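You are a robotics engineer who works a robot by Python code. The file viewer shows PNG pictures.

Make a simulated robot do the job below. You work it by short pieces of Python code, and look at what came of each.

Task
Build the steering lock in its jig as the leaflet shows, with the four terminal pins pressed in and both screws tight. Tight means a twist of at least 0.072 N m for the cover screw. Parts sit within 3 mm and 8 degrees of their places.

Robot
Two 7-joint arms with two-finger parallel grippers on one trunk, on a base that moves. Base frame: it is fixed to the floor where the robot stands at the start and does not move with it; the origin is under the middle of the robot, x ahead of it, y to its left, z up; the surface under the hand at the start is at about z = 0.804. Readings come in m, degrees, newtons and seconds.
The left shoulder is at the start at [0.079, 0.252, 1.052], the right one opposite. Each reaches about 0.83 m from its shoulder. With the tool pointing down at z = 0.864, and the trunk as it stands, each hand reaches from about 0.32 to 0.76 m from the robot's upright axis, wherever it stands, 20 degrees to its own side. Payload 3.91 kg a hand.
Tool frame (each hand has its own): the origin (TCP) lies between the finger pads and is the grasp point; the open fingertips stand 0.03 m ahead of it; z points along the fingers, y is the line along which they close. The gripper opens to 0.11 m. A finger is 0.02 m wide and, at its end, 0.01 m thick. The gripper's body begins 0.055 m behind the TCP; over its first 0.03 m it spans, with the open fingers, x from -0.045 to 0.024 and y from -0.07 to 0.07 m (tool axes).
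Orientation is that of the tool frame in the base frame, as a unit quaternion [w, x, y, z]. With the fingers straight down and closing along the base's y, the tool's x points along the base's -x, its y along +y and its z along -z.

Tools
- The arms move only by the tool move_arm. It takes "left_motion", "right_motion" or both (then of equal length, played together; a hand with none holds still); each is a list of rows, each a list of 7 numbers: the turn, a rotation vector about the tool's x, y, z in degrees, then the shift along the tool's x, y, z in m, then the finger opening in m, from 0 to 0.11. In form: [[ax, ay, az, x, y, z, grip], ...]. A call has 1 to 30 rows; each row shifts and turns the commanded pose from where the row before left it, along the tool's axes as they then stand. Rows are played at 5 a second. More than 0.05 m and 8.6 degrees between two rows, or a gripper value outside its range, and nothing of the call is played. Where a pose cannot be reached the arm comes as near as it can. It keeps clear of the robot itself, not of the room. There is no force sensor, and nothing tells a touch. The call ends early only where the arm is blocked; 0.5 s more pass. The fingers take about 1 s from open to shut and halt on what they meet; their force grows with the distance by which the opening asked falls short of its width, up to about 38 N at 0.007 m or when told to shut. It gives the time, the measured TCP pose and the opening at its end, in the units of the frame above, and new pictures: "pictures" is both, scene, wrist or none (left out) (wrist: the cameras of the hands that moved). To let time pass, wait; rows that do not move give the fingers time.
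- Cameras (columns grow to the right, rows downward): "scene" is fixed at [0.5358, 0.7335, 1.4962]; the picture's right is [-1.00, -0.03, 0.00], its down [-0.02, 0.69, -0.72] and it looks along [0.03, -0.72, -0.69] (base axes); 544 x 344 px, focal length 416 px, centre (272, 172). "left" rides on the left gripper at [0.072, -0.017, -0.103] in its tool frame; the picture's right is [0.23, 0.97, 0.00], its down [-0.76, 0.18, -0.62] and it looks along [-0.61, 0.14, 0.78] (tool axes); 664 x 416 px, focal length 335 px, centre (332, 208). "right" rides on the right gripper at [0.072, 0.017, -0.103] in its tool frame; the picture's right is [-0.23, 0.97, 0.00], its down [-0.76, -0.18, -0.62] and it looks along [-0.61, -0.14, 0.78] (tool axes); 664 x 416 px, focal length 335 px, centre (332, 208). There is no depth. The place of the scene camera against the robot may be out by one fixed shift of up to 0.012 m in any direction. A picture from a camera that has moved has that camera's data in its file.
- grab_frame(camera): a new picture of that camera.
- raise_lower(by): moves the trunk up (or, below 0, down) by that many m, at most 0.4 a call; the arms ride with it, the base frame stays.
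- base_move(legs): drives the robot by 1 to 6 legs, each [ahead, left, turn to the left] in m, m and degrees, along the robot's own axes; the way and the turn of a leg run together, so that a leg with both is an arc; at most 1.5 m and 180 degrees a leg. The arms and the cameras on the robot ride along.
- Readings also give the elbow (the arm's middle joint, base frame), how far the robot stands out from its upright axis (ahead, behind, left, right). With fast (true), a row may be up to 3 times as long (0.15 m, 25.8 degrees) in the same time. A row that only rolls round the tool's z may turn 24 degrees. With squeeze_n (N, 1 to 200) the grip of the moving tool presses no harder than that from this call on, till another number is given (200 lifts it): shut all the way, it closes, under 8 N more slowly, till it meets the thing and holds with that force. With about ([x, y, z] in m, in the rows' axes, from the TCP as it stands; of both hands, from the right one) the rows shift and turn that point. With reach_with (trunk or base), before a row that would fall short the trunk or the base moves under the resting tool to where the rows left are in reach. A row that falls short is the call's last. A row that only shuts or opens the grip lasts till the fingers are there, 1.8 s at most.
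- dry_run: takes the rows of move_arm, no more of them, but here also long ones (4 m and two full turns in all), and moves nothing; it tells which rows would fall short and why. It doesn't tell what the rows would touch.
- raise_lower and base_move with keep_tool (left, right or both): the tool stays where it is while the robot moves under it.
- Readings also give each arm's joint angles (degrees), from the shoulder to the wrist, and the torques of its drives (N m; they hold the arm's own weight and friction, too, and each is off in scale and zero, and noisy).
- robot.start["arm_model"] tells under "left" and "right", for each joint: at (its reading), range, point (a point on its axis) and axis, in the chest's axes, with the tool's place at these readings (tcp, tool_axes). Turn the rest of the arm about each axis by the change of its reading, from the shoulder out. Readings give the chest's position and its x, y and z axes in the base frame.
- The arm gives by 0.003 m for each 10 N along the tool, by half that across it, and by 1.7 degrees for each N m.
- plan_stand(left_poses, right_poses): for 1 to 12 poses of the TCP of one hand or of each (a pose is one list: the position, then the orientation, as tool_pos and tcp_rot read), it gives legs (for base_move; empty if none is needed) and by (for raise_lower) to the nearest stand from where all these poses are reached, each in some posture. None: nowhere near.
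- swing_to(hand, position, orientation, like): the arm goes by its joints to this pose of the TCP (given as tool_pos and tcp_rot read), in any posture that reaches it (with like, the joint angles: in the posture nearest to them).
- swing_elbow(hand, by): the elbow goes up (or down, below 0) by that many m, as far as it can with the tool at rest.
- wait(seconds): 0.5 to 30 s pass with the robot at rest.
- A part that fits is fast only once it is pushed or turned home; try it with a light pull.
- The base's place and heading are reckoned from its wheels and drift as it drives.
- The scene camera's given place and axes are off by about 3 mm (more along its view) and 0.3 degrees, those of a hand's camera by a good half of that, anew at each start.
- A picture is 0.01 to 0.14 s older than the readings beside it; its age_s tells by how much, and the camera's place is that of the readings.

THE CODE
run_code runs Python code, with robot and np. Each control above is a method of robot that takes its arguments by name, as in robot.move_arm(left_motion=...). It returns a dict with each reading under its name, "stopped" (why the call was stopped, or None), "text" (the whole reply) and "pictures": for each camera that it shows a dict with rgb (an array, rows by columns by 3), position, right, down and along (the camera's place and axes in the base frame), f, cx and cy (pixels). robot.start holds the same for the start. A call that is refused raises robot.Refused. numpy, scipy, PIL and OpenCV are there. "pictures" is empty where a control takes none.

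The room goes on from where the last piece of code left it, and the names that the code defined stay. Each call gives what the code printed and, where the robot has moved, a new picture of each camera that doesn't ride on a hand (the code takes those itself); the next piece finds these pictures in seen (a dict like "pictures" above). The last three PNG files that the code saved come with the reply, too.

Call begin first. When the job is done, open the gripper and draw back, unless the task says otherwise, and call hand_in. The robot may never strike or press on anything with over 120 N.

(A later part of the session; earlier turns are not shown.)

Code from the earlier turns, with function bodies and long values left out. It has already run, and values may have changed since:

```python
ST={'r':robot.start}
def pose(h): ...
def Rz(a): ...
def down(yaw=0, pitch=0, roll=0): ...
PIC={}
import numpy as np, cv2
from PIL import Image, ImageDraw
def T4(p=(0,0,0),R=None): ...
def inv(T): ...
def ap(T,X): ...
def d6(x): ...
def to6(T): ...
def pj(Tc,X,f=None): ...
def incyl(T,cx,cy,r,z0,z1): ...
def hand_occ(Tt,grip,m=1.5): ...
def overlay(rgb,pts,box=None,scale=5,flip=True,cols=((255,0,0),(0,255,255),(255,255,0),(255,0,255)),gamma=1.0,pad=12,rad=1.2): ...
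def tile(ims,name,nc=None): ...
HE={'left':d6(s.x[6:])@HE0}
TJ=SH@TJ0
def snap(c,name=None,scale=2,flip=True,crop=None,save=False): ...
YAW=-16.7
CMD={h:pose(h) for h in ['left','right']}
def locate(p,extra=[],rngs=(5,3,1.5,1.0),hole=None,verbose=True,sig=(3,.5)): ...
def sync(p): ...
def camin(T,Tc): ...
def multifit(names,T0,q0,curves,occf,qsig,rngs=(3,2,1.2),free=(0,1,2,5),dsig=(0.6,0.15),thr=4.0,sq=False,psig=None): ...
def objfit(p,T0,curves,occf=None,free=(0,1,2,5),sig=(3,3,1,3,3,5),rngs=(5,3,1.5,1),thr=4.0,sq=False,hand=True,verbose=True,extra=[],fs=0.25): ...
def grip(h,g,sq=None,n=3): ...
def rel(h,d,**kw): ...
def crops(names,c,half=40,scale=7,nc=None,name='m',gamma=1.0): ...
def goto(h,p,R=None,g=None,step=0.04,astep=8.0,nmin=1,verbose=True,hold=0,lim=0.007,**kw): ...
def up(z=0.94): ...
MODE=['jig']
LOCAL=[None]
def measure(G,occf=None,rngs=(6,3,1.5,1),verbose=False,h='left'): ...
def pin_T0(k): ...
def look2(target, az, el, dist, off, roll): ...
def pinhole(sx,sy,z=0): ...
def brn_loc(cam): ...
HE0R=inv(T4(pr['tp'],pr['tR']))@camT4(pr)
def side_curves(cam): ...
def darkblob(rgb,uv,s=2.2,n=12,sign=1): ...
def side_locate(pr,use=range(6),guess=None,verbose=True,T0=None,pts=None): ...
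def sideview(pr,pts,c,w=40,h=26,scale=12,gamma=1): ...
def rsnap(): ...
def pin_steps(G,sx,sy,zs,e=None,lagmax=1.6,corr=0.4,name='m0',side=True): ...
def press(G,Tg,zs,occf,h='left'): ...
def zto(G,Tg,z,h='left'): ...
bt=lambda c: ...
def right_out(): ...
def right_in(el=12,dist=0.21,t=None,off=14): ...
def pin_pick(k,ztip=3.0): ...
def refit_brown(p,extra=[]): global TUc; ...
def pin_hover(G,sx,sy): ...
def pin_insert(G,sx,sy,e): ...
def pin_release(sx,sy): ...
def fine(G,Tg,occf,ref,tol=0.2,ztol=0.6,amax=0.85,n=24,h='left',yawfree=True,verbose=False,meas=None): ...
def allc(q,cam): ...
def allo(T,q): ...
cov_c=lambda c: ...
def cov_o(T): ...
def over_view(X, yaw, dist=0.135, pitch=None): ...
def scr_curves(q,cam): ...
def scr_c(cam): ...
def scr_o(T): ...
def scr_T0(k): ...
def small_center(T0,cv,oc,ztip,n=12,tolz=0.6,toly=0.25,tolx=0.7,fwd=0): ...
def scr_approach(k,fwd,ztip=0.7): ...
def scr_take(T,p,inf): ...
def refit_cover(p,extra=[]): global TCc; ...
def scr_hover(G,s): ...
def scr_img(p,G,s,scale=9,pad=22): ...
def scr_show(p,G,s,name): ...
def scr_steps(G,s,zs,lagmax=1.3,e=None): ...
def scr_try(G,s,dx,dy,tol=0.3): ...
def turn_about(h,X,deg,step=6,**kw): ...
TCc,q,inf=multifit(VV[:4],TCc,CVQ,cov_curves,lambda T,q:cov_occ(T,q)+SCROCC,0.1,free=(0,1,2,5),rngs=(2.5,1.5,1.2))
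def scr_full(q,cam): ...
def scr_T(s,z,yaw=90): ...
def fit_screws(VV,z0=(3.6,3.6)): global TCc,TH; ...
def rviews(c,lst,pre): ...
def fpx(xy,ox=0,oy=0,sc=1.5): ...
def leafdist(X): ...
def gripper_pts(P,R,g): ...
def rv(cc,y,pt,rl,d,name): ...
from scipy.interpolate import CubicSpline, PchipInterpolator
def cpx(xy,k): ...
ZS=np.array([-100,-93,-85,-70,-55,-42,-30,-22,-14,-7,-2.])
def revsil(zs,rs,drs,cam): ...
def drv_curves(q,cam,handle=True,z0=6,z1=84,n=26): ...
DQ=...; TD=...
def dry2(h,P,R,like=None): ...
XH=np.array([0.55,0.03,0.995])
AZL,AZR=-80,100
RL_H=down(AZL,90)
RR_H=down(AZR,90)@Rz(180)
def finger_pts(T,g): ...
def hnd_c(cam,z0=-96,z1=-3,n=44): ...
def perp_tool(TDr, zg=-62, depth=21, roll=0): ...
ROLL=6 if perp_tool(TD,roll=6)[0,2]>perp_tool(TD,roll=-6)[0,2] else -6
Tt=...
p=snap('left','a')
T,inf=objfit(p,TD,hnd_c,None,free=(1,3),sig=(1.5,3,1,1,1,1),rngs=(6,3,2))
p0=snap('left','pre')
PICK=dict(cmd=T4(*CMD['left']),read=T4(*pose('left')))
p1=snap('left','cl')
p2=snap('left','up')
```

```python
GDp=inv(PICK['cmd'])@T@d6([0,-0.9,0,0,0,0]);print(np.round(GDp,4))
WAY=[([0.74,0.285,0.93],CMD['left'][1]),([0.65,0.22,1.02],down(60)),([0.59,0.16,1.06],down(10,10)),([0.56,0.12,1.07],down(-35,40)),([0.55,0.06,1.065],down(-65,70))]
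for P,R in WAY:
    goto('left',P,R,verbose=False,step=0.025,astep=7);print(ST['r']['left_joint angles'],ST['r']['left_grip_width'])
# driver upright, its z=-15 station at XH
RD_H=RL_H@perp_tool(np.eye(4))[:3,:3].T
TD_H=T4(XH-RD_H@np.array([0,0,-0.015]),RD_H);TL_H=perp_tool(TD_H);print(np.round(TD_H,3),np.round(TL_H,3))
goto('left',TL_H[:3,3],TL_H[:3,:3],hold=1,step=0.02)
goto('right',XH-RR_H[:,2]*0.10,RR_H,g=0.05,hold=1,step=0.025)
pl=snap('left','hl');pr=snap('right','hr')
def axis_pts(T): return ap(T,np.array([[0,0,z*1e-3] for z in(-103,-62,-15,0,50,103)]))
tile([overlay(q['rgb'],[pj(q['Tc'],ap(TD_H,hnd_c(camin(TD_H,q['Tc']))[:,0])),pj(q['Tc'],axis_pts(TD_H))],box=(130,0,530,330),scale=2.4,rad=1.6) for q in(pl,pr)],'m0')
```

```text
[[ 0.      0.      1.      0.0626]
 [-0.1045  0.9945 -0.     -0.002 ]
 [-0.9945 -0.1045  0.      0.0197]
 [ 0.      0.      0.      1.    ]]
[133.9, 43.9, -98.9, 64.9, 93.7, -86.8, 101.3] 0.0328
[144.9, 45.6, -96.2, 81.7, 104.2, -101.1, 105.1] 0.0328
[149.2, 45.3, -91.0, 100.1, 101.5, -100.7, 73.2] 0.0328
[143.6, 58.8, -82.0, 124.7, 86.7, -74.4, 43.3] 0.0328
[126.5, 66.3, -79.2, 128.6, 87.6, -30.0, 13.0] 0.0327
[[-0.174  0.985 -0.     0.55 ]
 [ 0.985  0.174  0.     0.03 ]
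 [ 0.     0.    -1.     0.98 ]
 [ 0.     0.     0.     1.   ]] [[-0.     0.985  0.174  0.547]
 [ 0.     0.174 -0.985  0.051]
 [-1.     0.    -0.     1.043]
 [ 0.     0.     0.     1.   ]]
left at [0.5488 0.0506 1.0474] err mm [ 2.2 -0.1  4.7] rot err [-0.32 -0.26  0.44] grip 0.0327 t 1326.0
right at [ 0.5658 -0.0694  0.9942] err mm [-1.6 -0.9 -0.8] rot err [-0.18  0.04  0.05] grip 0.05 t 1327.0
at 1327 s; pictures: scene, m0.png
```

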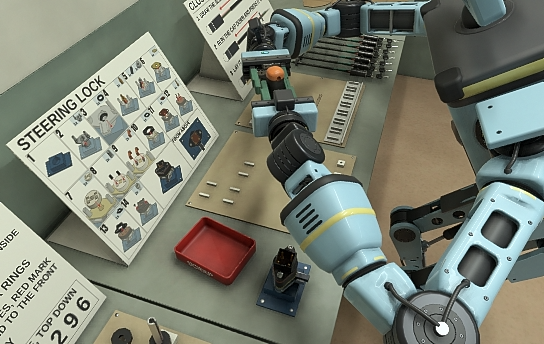

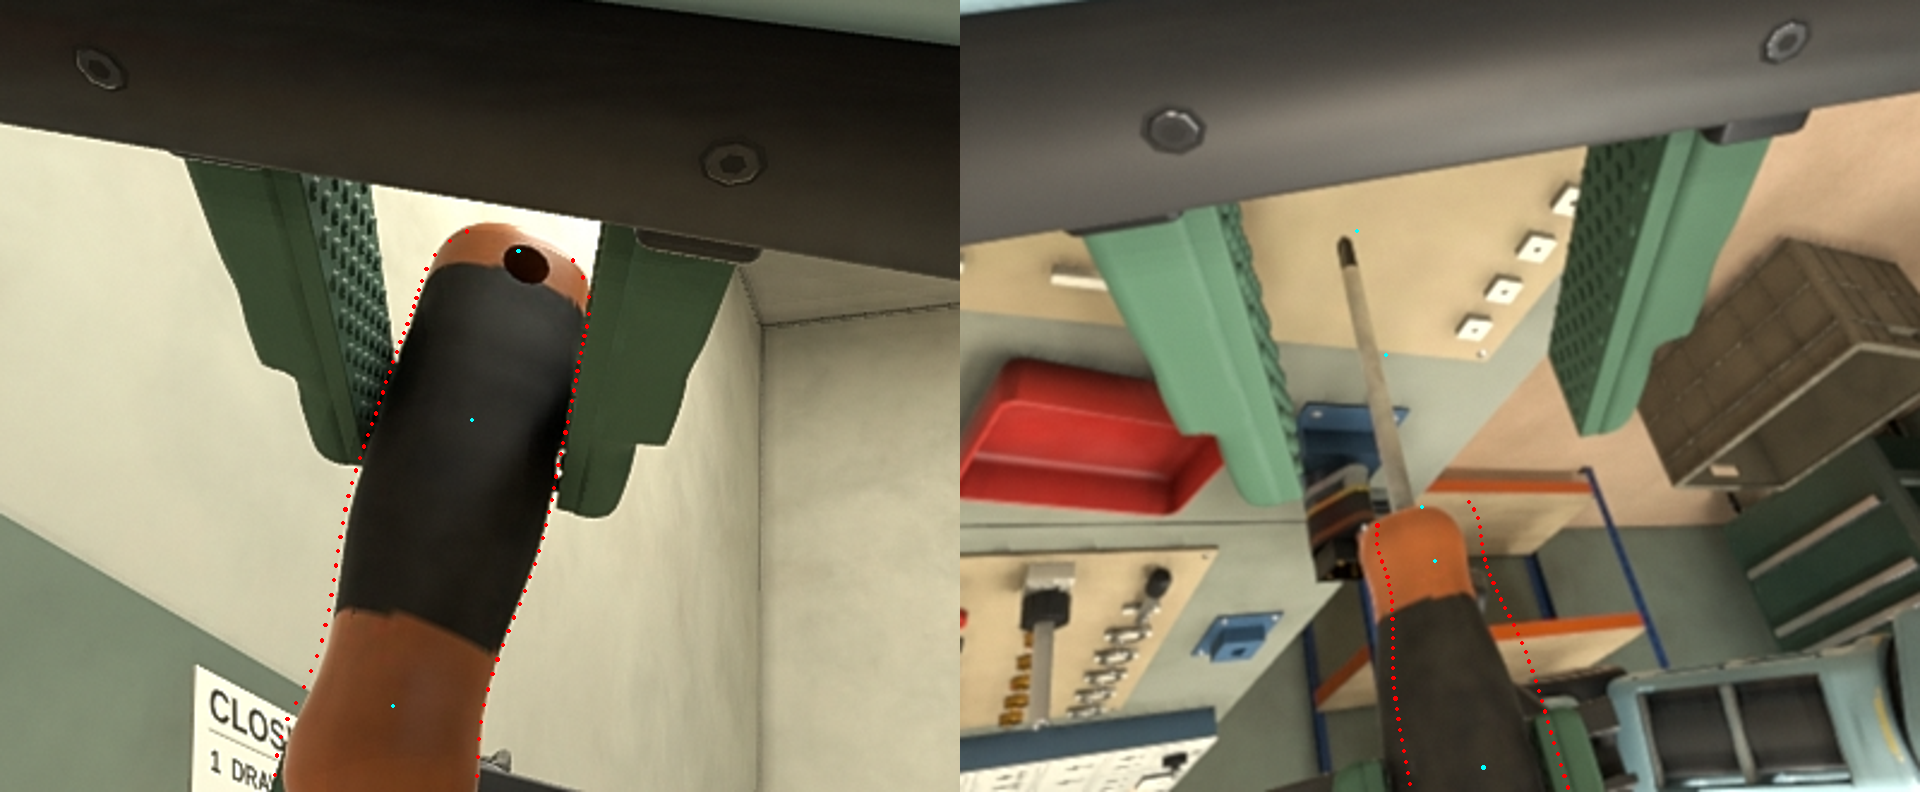

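```python
def resync(h,n=4):
    d=[]
    for k in range(n):
        goto(h,CMD[h][0]+[0,0,0.002*(-1)**k],hold=1,verbose=False,lim=0.012);d.append(pose(h)[0]-CMD[h][0])
    d=np.mean(d,0);print('resync',h,np.round(d*1e3,1));CMD[h]=(CMD[h][0]+d,CMD[h][1])
resync('left');resync('right')
goto('left',TL_H[:3,3],TL_H[:3,:3],hold=1,verbose=False)
HE['right']=T4([0.072,0.017,-0.103],HE0R[:3,:3])
TR_H=T4(XH-RR_H@np.array([0.0007,0,0.012]),RR_H)
goto('right',TR_H[:3,3]-RR_H[:,2]*0.04,RR_H,g=0.048,hold=1,step=0.025,verbose=False)
pr=snap('right','hr')
T,inf=objfit(pr,TD_H,lambda c:hnd_c(c,-45,-3,24),None,free=(0,1,2),sig=(1,3,2,1,1,1),rngs=(8,4,2));print(np.round(inv(pr['Tt'])@T,4))
tile([overlay(pr['rgb'],[inf['uv'],pj(pr['Tc'],finger_pts(pr['Tt'],pr['grip']))],box=(180,0,480,280),scale=3.5,rad=1.6)],'m0')
```

```text
resync left [2.5 0.2 2.2]
resync right [-0.8 -1.6 -1.3]
objfit [0.47 0.9  0.44] sd [0.43 0.05 0.37] n [48] mad 0.63
[[ 0.     -0.     -1.     -0.0147]
 [-0.      1.     -0.      0.0009]
 [ 1.      0.      0.      0.0525]
 [ 0.      0.      0.      1.    ]]
at 1333 s; pictures: scene, m0.png
```

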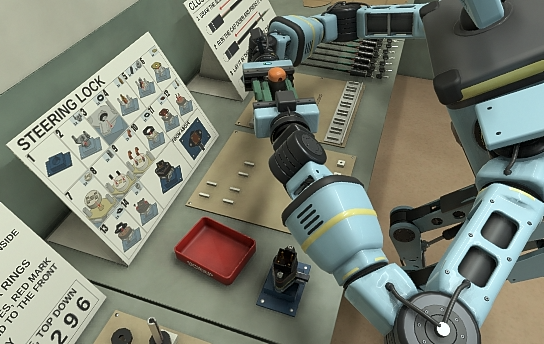

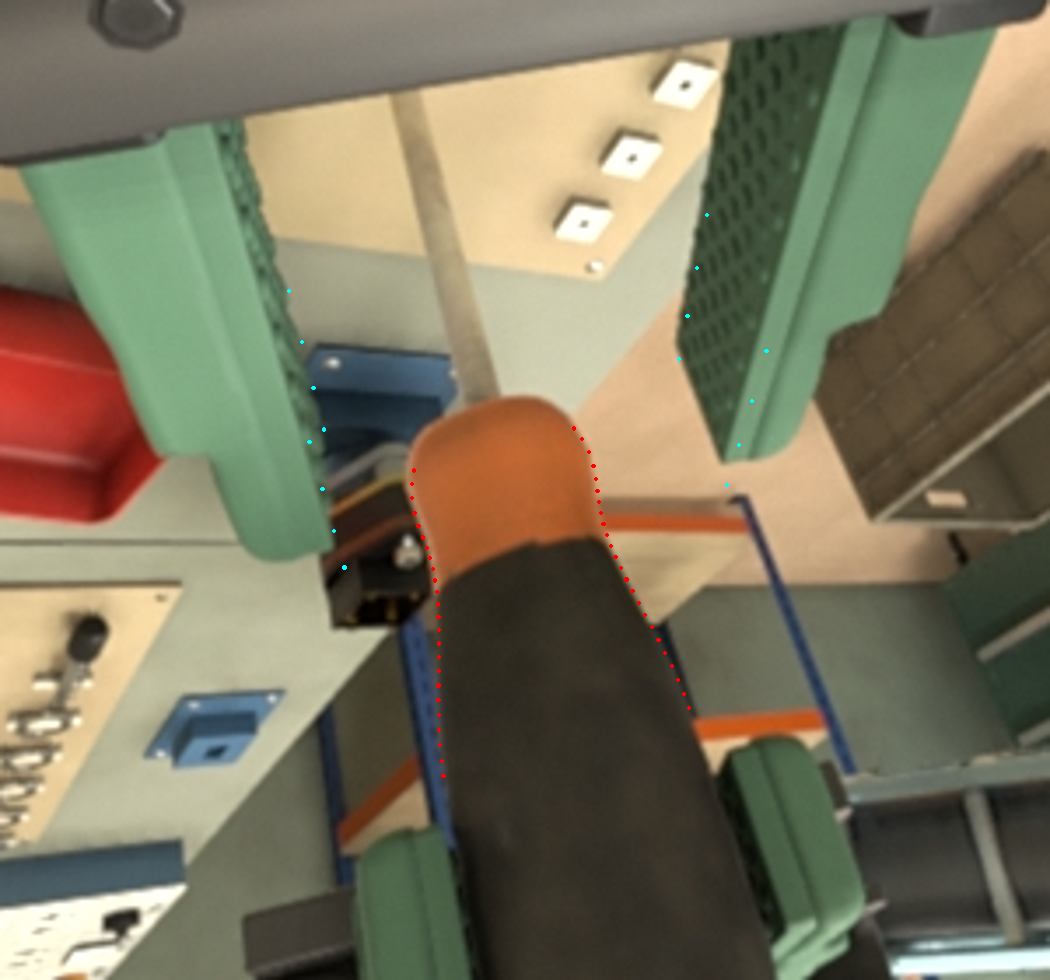

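```python
goto('right',TR_H[:3,3]+RR_H[:,1]*0.0007,RR_H,hold=1,step=0.015,verbose=False)
pr=snap('right','hr')
T,inf=objfit(pr,TD_H,lambda c:hnd_c(c,-45,-3,24),None,free=(1,),sig=(1,3,2,1,1,1),rngs=(6,3,2));A=inv(pr['Tt'])@T;print(np.round(A[:3,3]*1e3,1))
if abs(A[1,3])>0.0008: goto('right',CMD['right'][0]+RR_H[:,1]*A[1,3],hold=1,verbose=False)
pl0=snap('left','hl0');pr0=snap('right','hr0')
r=grip('right',0.0,sq=200,n=4)
pl1=snap('left','hl1');pr1=snap('right','hr1');print(pose('left')[0]-CMD['left'][0],pose('right')[0]-CMD['right'][0])
cr=lambda q,b=(200,150,480,416):Image.fromarray(q['rgb']).rotate(180).crop(b).resize((476,452),Image.LANCZOS)
tile([cr(pl0),cr(pl1),cr(pr0),cr(pr1)],'m0')
```

```text
objfit [0.37] sd [0.03] n [48] mad 0.82
[-14.3  -0.3  12. ]
grip 0.027 None
[0.0001 0.0002 0.0005] [ 0.0009  0.0015 -0.0001]
at 1335 s; pictures: scene, m0.png
```

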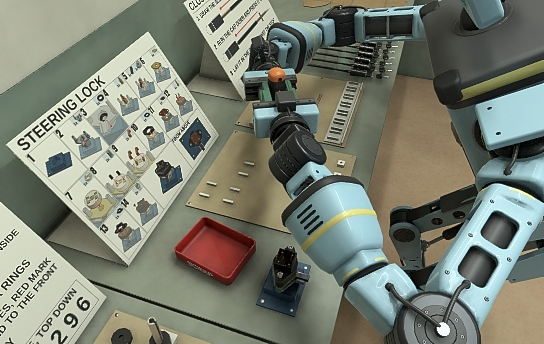

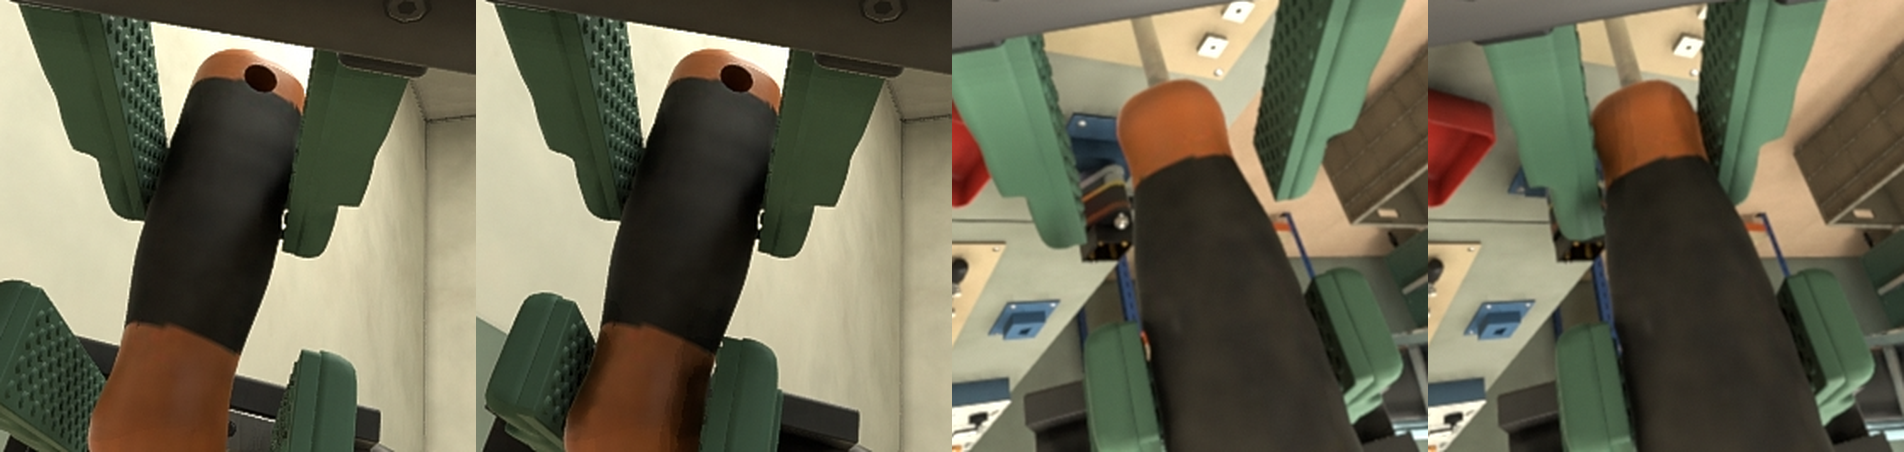

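```python
r=grip('left',0.038);pl2=snap('left','hl2');pr2=snap('right','hr2')
print(np.abs(pr2['rgb'][60:200,290:390].astype(int)-pr1['rgb'][60:200,290:390]).mean())
grip('left',0.052)
goto('left',TL_H[:3,3]-RL_H[:,2]*0.05,hold=1,step=0.015,verbose=False)
pl3=snap('left','e0');pr3=snap('right','hr3')
goto('left',TL_H[:3,3]-RL_H[:,2]*0.06+[0,0,-0.085],hold=1,step=0.025,verbose=False)
pl4=snap('left','e1')
tile([cr(pl2),cr(pl3),cr(pr2),cr(pr3)],'m0')
Image.fromarray(pl4['rgb']).rotate(180).resize((1328,832),Image.LANCZOS).save('m1.png')
```

```text
grip 0.0378 None
3.9288809523809523
grip 0.0518 None
at 1340 s; pictures: scene, m0.png, m1.png
```

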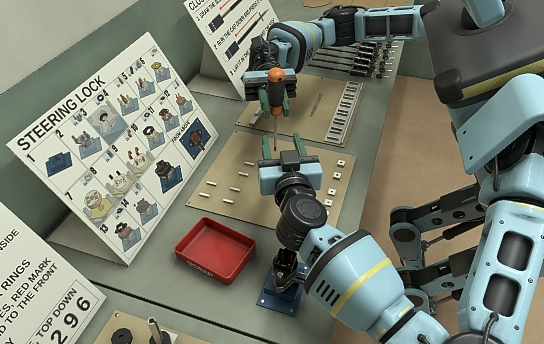

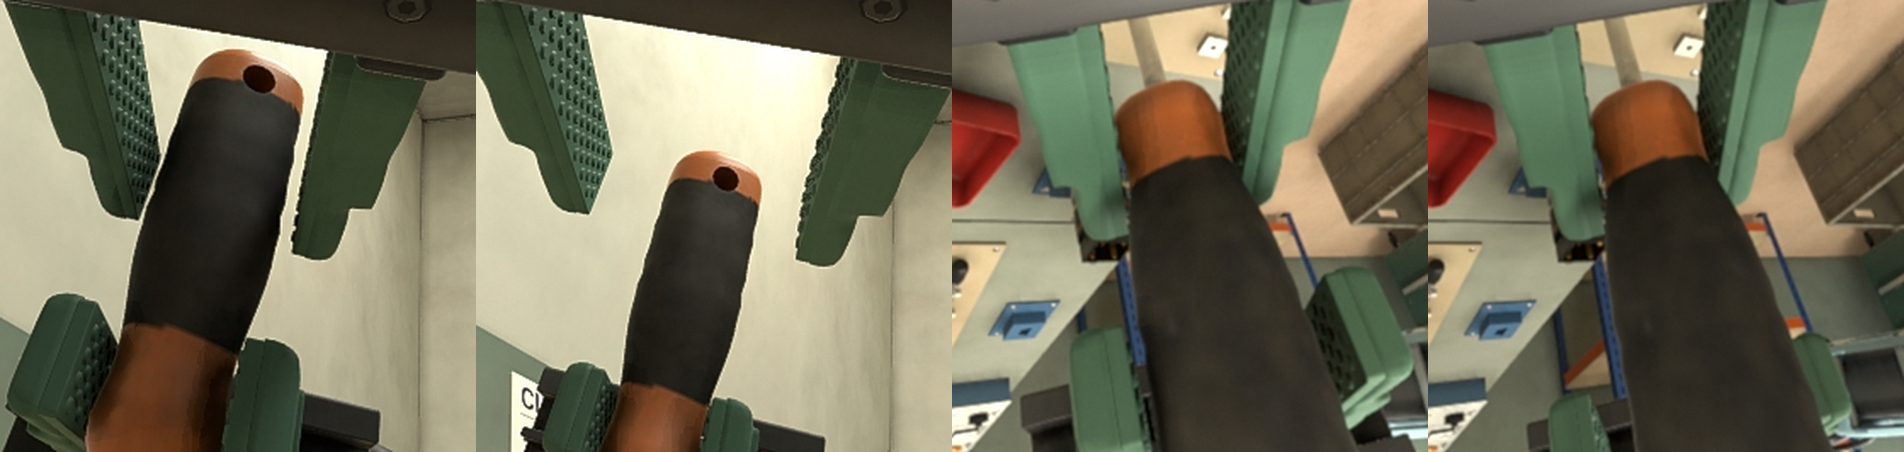

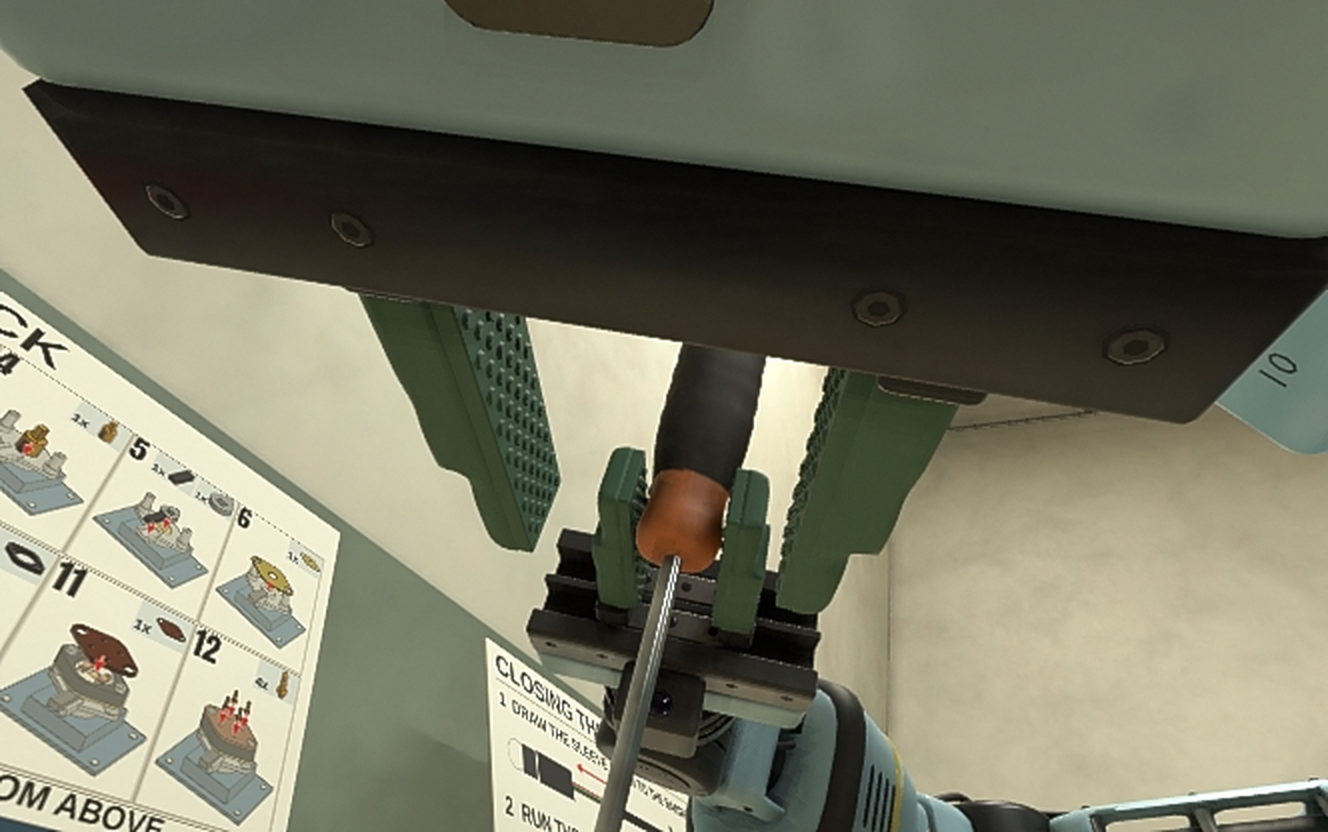

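```python
goto('left',TL_H[:3,3]-RL_H[:,2]*0.075+[0,0,0.0],hold=1,step=0.025,verbose=False,g=0.07)
goto('right',TR_H[:3,3]+[0,0,0.145],hold=1,step=0.025,verbose=False)
GDR=inv(TR_H)@TD_H
TDn=T4(*CMD['right'])@GDR;Xt=ap(TDn,[0,0,0.102]);print(Xt)
TV=[]
for i,(az_,pit) in enumerate([(-80,90),(-45,90),(-105,90)]):
    R=down(az_,pit);P=Xt-R@np.array([0.012,0,0.035])
    t=dry2('left',P,R);print(t)
    if t=='OK': goto('left',P,R,hold=1,verbose=False,step=0.025);snap('left','t%d'%i);TV.append('t%d'%i)
crops(TV,Xt+[0,0,0.008],half=36,scale=8,name='m0',gamma=0.55)
```

```text
[0.55  0.03  1.023]
OK
(row 3: joint 4 at its end (1 is at the shoulder); short by 0.004 m and 5.0 degrees; the last pose is in reach with the trunk moved by 0.05 m; with re
OK
at 1345 s; pictures: scene, m0.png
```

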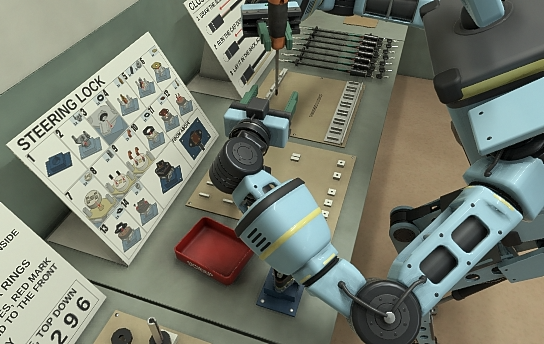

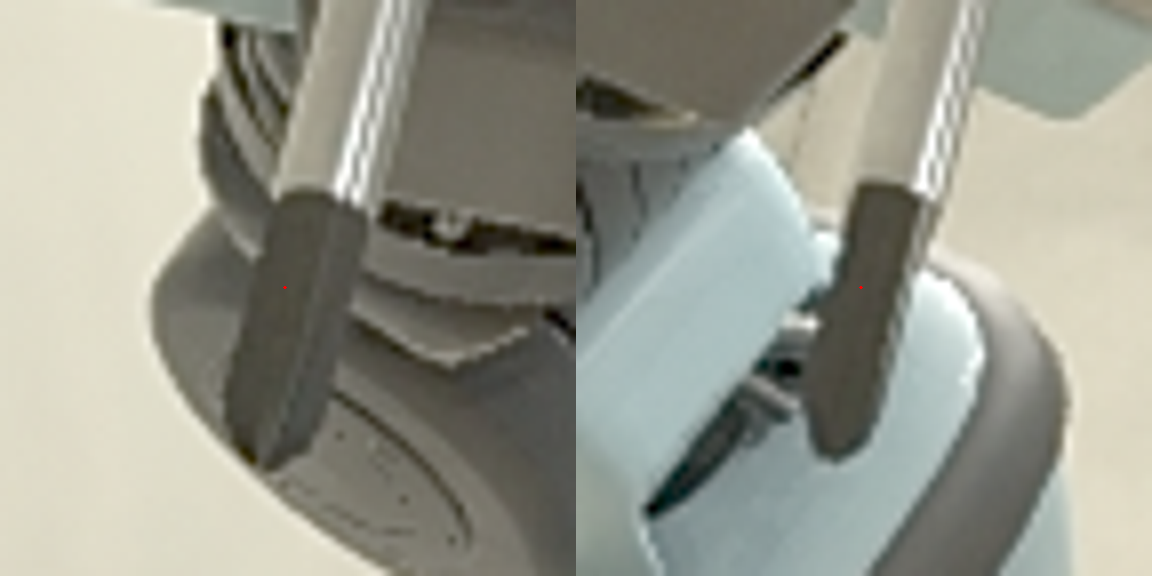

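```python
goto('left',TL_H[:3,3]-RL_H[:,2]*0.085,RL_H,step=0.025,verbose=False,g=0.05)
goto('right',TR_H[:3,3],hold=1,step=0.025,verbose=False)
CV2=[]
for i,(pit,dz,back) in enumerate([(60,0.115,0.085),(30,0.145,0.045),(0,0.145,0.0)]):
    P=XH+[0,0,dz]-RL_H[:,2]*back
    goto('left',P,down(AZL,pit),verbose=False,hold=1);snap('left','x%d'%i);CV2.append('x%d'%i);print(np.round((pose('left')[0]-P)*1e3,1))
pr=snap('right','hr')
tile([overlay(PIC[k]['rgb'],[pj(PIC[k]['Tc'],ap(TD_H,hnd_c(camin(TD_H,PIC[k]['Tc']),-100,-3)[:,0])),pj(PIC[k]['Tc'],axis_pts(TD_H))],box=(230,0,450,260),scale=3,rad=1.3) for k in CV2],'m0')
```

```text
[-1.1  1.  -1.1]
[-1.1  1.  -0.2]
[-1.2  2.2 -0.7]
at 1352 s; pictures: scene, m0.png
```

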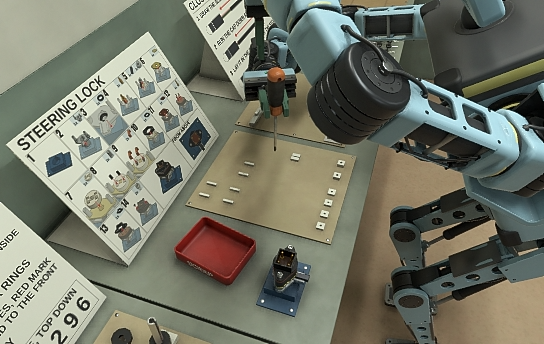

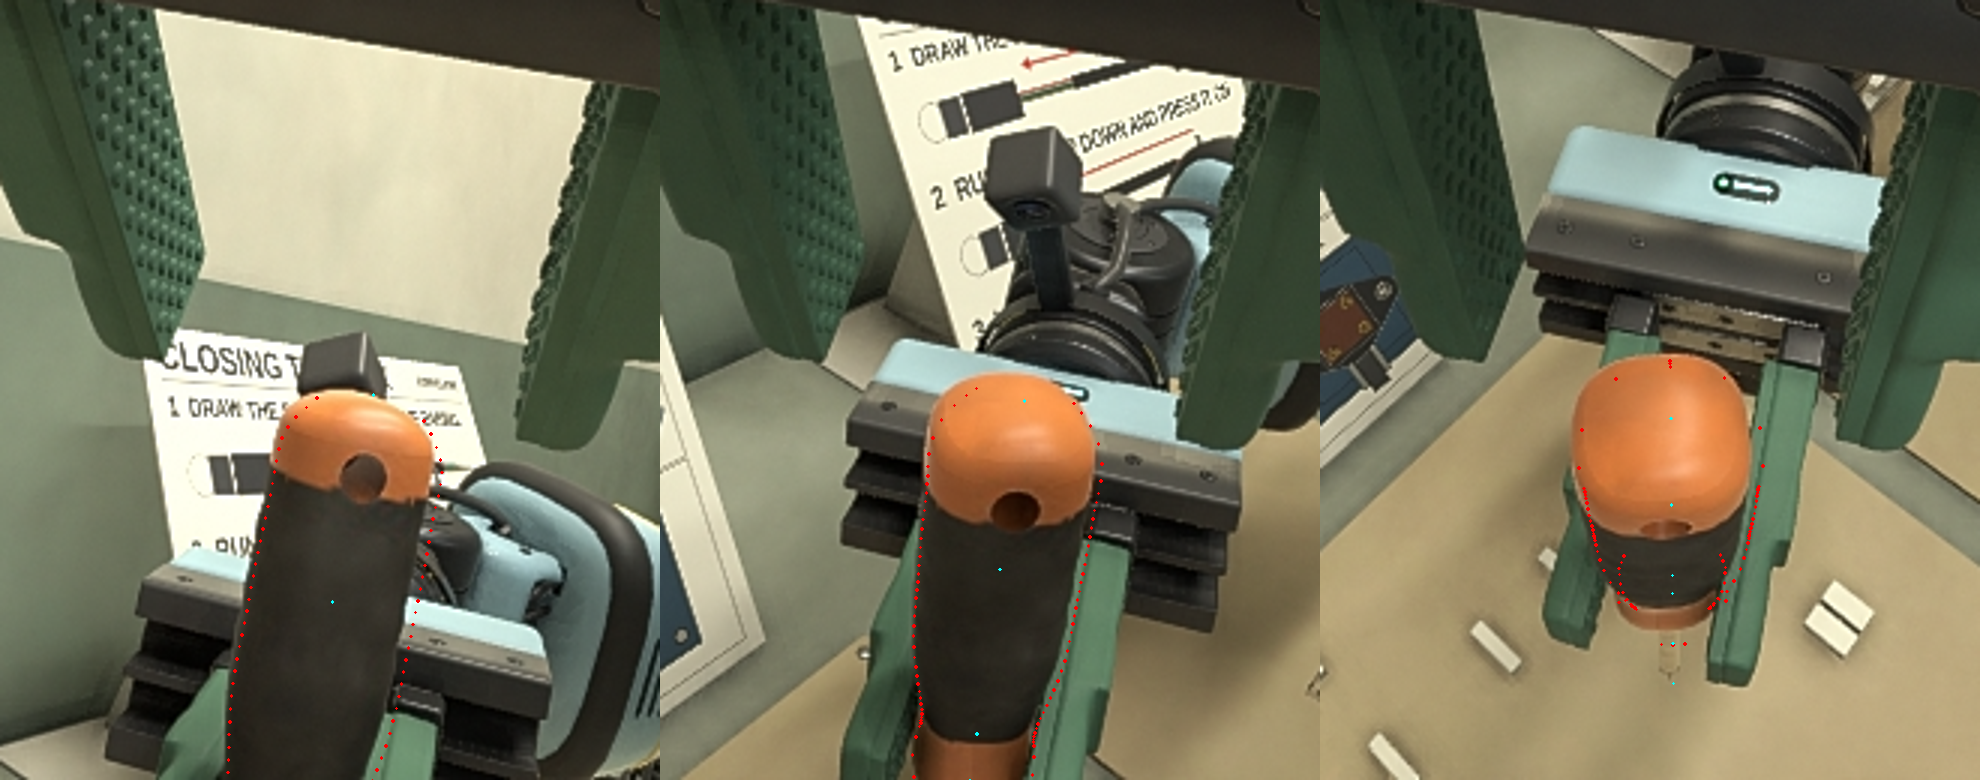

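```python
def drv2(q,cam):
    f=CubicSpline(ZS,DQ[1:1+len(ZS)],bc_type='natural');z=np.linspace(-96,-32,30)
    return revsil(z,f(z)+q[0],f(z,1),cam)
TDf,q,inf=multifit(CV2,TD_H,np.array([-1.]),drv2,lambda T,q:[],1.0,free=(0,1,3,4),rngs=(5,3,2),dsig=(0.8,0.25),psig=[1.5,2,0.7,0.7])
print(q,to6(inv(TD_H)@TDf),inf['dev'].round(2))
def coax_tool(TDr,zg=-72):
    R=down(AZL,0);return T4(ap(TDr,[0,0,zg*1e-3])-R@np.array([0.0004,-0.0002,0]),R)
for dz in(40,18,0):
    Tt=coax_tool(TDf);goto('left',Tt[:3,3]+[0,0,dz*1e-3],Tt[:3,:3],hold=1,verbose=False,step=0.012,g=0.048)
    p=snap('left','a');T,inf=objfit(p,TDf,lambda c:drv2(q,c),None,free=(1,),sig=(1,2,1,1,1,1),rngs=(5,3,2));TDf=T
    print(np.round((inv(p['Tt'])@T)[:3,3]*1e3,2),np.round((p['tp']-CMD['left'][0])*1e3,1))
pr=snap('right','hr')
tile([overlay(p['rgb'],[inf['uv'],pj(p['Tc'],axis_pts(TDf))],box=(220,0,460,300),scale=3,rad=1.3),overlay(pr['rgb'],[pj(pr['Tc'],axis_pts(TDf))],box=(220,0,460,300),scale=3,rad=1.3)],'m0')
```

```text
fit n [60, 60, 60] mad 0.36
[0.0315] [-1.9911  1.1539  0.      0.494   0.231   0.    ] [[-0.66  1.02 -1.16 -0.27  0.15  0.01]
 [ 0.51  0.6  -0.7  -0.03 -0.29  0.  ]
 [-0.13 -1.1  -1.35  0.29  0.09 -0.17]]
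objfit [-0.47] sd [0.03] n [59] mad 0.60
[  0.69  -1.29 111.99] [-0.3  2.  -0.8]
objfit [-0.43] sd [0.03] n [52] mad 0.64
[ 0.69 -1.25 89.99] [-0.1 -0.  -1. ]
objfit [0.29] sd [0.03] n [45] mad 0.74
[ 0.69 -0.53 72.  ] [0.5 1.3 0.2]
at 1355 s; pictures: scene, m0.png
```

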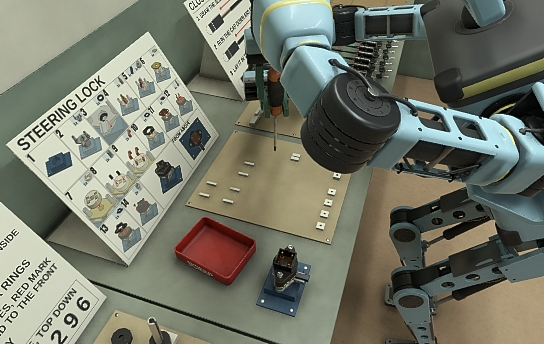

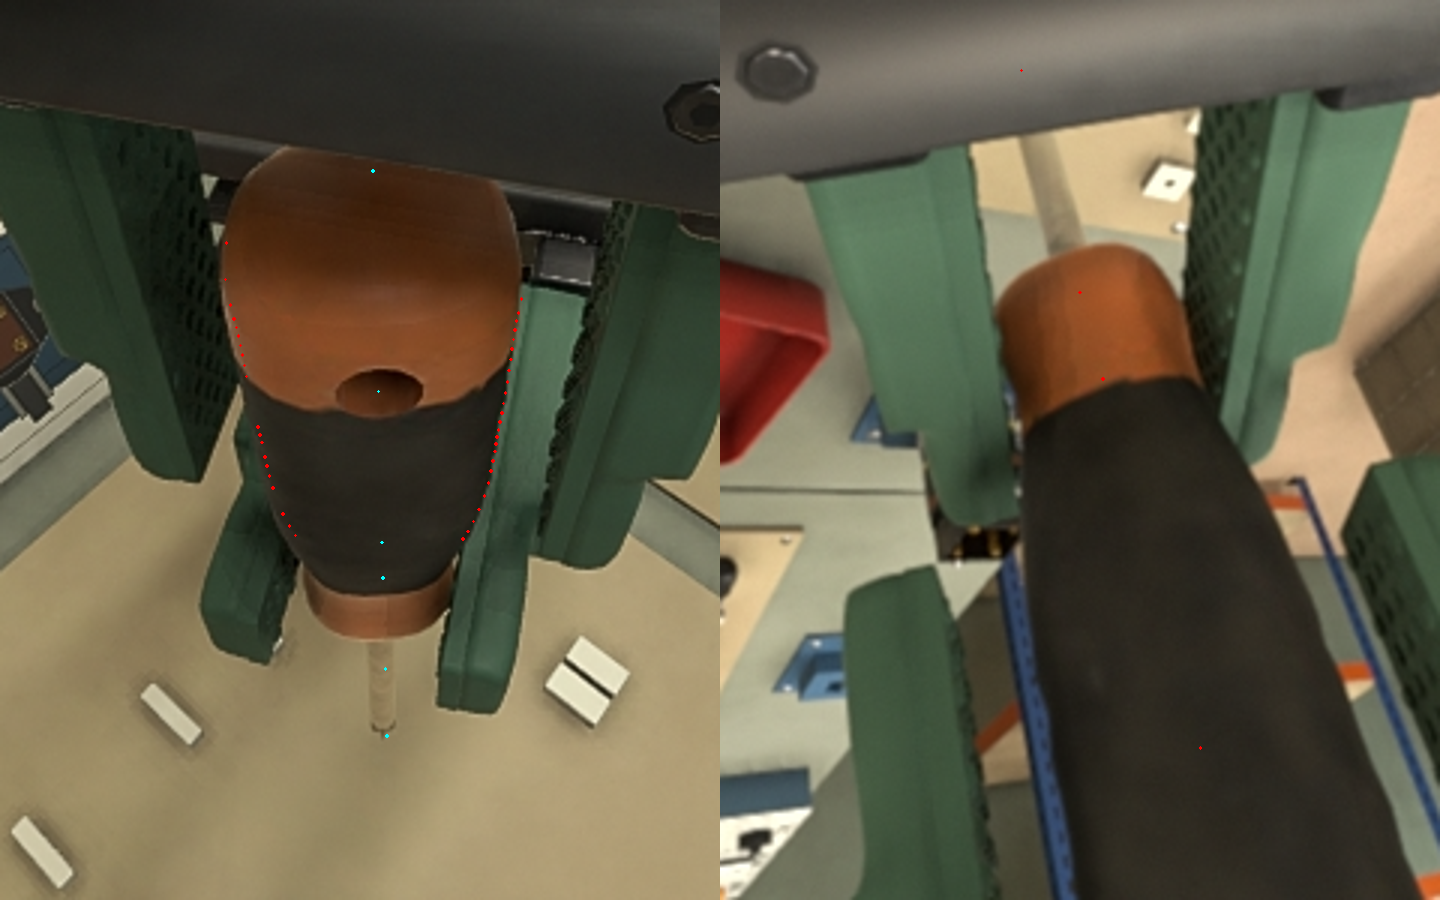

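```python
pl0=snap('left','hl0')
r=grip('left',0.0,sq=200,n=4);pl1=snap('left','hl1');pr1=snap('right','hr1')
assert 0.029<r['left_grip_width']<0.036
COAX=dict(L=T4(*CMD['left']),Lread=T4(*pose('left')),R=T4(*CMD['right']),Rread=T4(*pose('right')))
grip('right',0.032);pl2=snap('left','hl2')
grip('right',0.048);pl3=snap('left','hl3');print(pl3['grip'],pose('left')[0]-CMD['left'][0])
tile([cr(pl0),cr(pl1),cr(pl2),cr(pl3)],'m0')
```

```text
grip 0.0331 None
grip 0.0318 None
grip 0.0477 None
0.0331 [ 0.0007  0.0013 -0.0001]
at 1358 s; pictures: scene, m0.png
```

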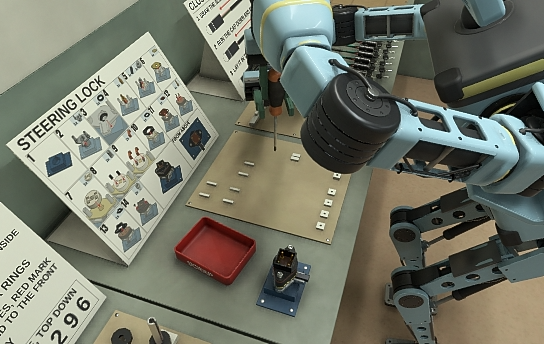

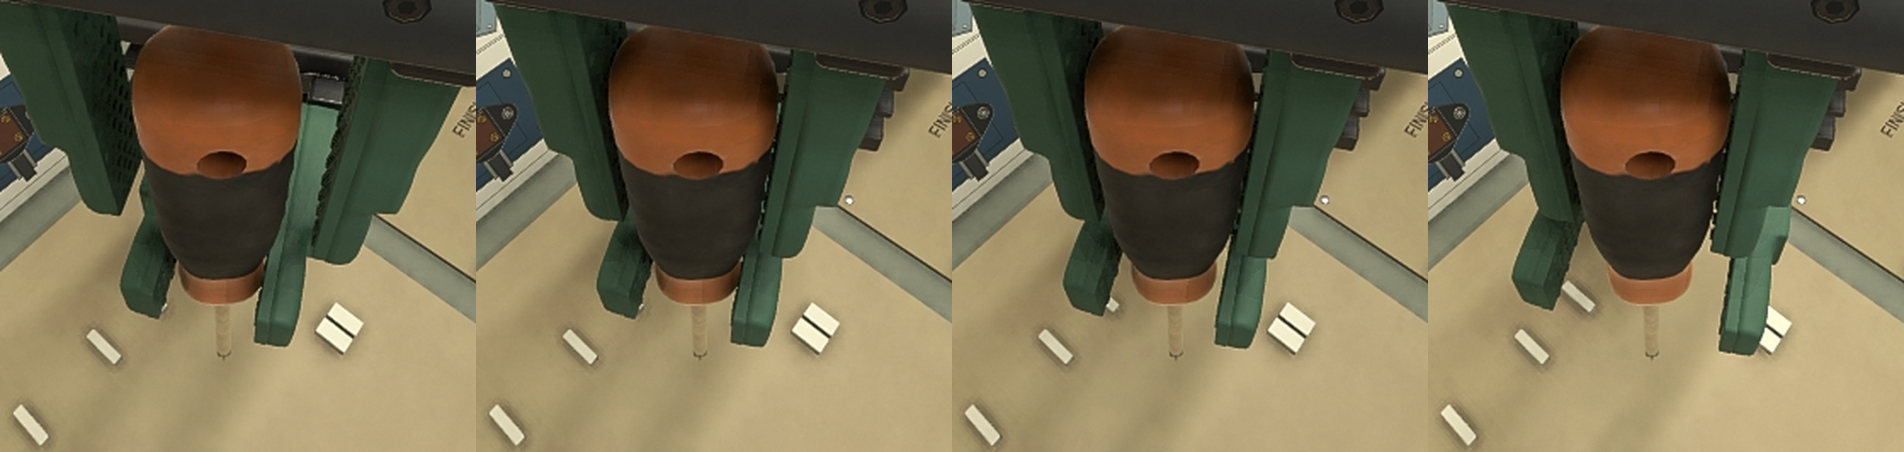

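```python
goto('right',TR_H[:3,3]-RR_H[:,2]*0.12,hold=1,step=0.02,verbose=False)
GD=inv(COAX['L'])@TDf;TIPD=ap(GD,[0,0,0.1025]);print('tip in tool',TIPD*1e3)
def tip_pose(X,yaw,tip=None):
    R=down(yaw);return np.array(X)-R@(TIPD if tip is None else tip),R
XS={s:ap(TCc,[0,s*0.029,0.0077]) for s in(1,-1)}
up(1.10)
P,R=tip_pose(XS[-1]+[0,0,0.04],YAW);goto('left',P,R,verbose=False,step=0.03)
P,R=tip_pose(XS[-1]+[0,0,0.015],YAW);goto('left',P,R,hold=1,step=0.02);print(ST['r']['left_joint angles'])
for el,dist,off in[(30,0.18,12),(35,0.18,12)]:
    P,R=look2(XS[-1],YAW+90,el,dist,off,180);print(np.round(ap(inv(TJ),P)*1e3),np.round(ap(inv(TJ),P+R@[0,0,.03])*1e3),np.round(ap(inv(TJ),P+R@[-.045,0,-.055])*1e3),dry2('right',P,R))
P,R=look2(XS[-1],YAW+90,30,0.27,12,180);goto('right',P,R,g=0.004,verbose=False)
P,R=look2(XS[-1],YAW+90,30,0.18,12,180);goto('right',P,R,hold=1,step=0.02)
pr=snap('right','r');MODE[0]='jig';LOCAL[0]=None
def drv_o(T): return [incyl(T,0,0,4,-3,104),incyl(T,0,0,18.5,-105,2)]
pl=measure(GD,drv_o,verbose=True)
tile([Image.fromarray(pr['rgb']).resize((996,624),Image.LANCZOS),Image.fromarray(pl['rgb']).rotate(180).resize((996,624),Image.LANCZOS)],'m0')
```

```text
tip in tool [  1.1035  -1.4135 174.4946]
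left at [0.5198 0.2908 1.0661] err mm [-0.   2.2 -2.8] rot err [-0.24 -0.08  0.15] grip 0.0331 t 1363.8
[153.8, 66.5, -91.2, 108.4, 111.3, -111.2, 37.1]
[ -17. -110.   48.] [-17. -81.  39.] [ -17. -176.   22.] OK
[ -17. -110.   55.] [-17. -83.  43.] [ -17. -179.   35.] OK
right at [0.4778 0.2174 0.8691] err mm [-1.2  1.8  0. ] rot err [-0.06  0.13  0.21] grip 0.0033 t 1368.5
locate [ 1.15 -0.41 -2.8  -0.06 -0.04 -0.06] n [101] mad 0.16 sd [0.09 0.08 0.32 0.19 0.21 0.07]
at 1369 s; pictures: scene, m0.png
```

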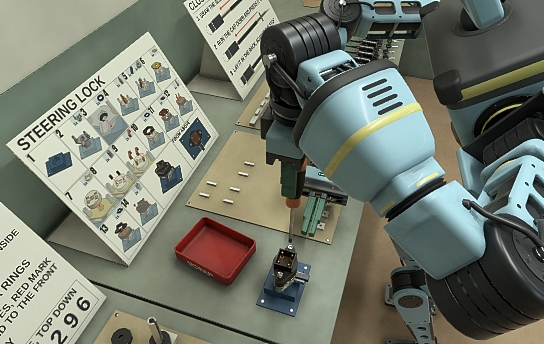

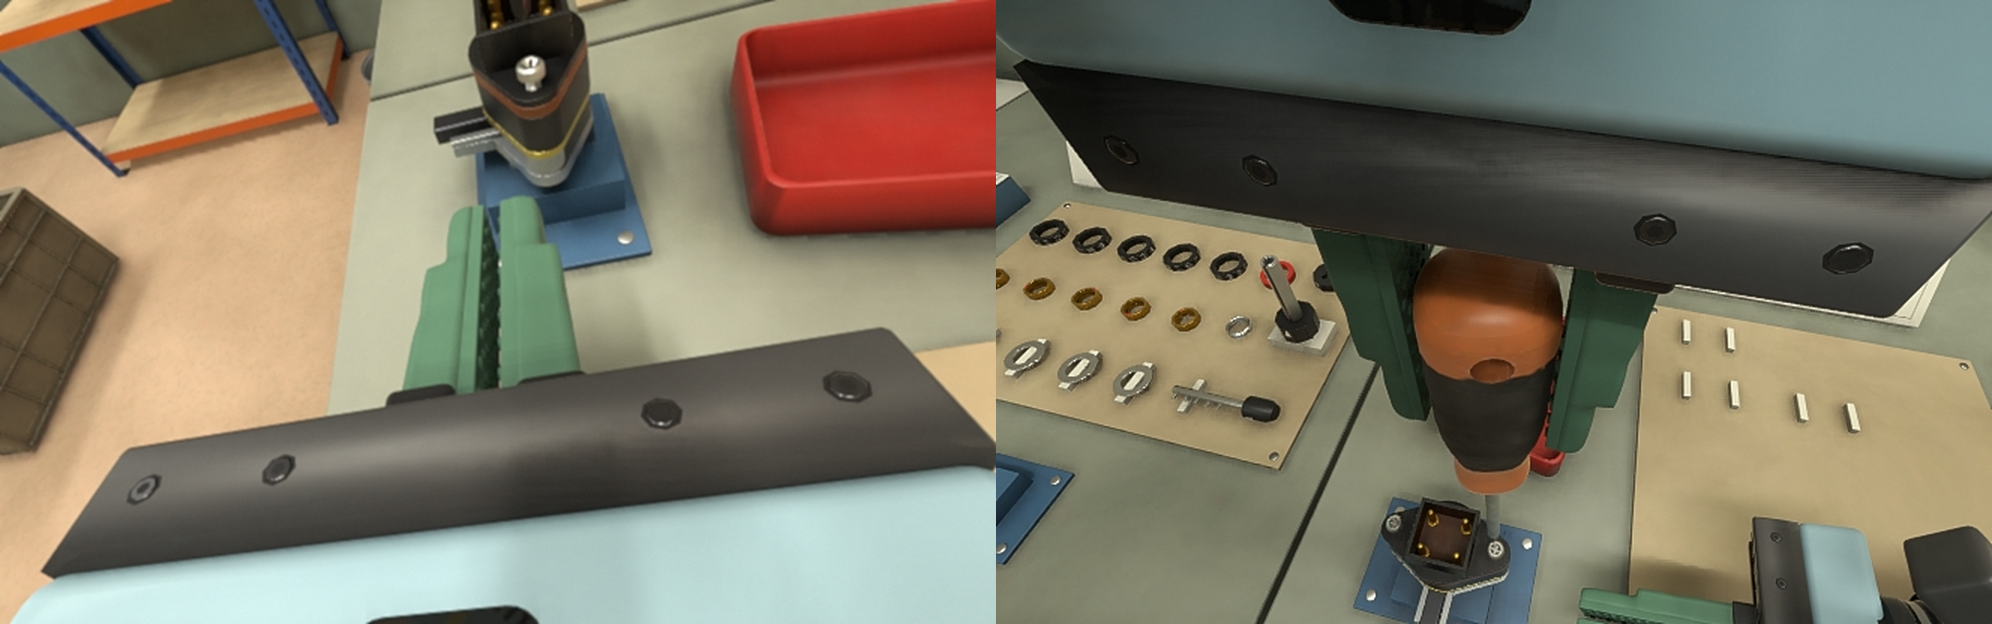

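```python
P,R=look2(XS[-1],YAW+75,22,0.2,18,180);print(np.round(ap(inv(TJ),P)*1e3),np.round(ap(inv(TJ),P+R@[0,0,.03])*1e3),np.round(ap(inv(TJ),P+R@[-.045,0,-.055])*1e3),dry2('right',P,R))
P,R=look2(XS[-1],YAW+90,25,0.19,17,180);print(np.round(ap(inv(TJ),P)*1e3),np.round(ap(inv(TJ),P+R@[0,0,.03])*1e3),np.round(ap(inv(TJ),P+R@[-.045,0,-.055])*1e3),dry2('right',P,R))
sync(pl)
Pl,Rl=tip_pose(XS[-1]+[0,0,0.028],YAW);goto('left',Pl,Rl,hold=1,verbose=False)
P,R=look2(XS[-1]+[0,0,0.008],YAW+90,24,0.185,16,180);print(np.round(ap(inv(TJ),P+R@[-.045,0,-.055])*1e3))
goto('right',P,R,hold=1,step=0.02,verbose=False)
pr=snap('right','r');locate(pr,extra=hand_occ(T4(*CMD['left']),0.033),rngs=(8,5,3,1.5),sig=(3,.3))
pl=measure(GD,drv_o,verbose=True)
Xt=ap(pl['Tt'],TIPD)
C=ap(TCc,cov_c(camin(TCc,pr['Tc']))[:,0])
tile([overlay(pr['rgb'],[pj(pr['Tc'],pr['C'][pr['inf']['ms'][0][0],0]),pj(pr['Tc'],C),pj(pr['Tc'],Xt[None])],scale=4,flip=False,gamma=0.7),overlay(pl['rgb'],[pj(pl['Tc'],Xt[None]),pj(pl['Tc'],np.array([XS[1],XS[-1]]))],box=(300,30,400,110),scale=9,gamma=0.7)],'m0')
```

```text
[ -39. -110.   54.] [-31. -81.  52.] [ -54. -166.   13.] OK
[ -17. -110.   53.] [-17. -80.  49.] [ -17. -170.   16.] OK
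[ -17. -167.   19.]
locate [-2.46  0.72  2.63 -0.23 -0.31  0.35] n [70] mad 0.19 sd [0.29 0.47 0.5  0.23 0.28 0.08]
locate [ 0.27 -1.11 -0.4   0.09 -0.02 -0.01] n [98] mad 0.15 sd [0.1  0.08 0.35 0.19 0.2  0.08]
at 1370 s; pictures: scene, m0.png
```

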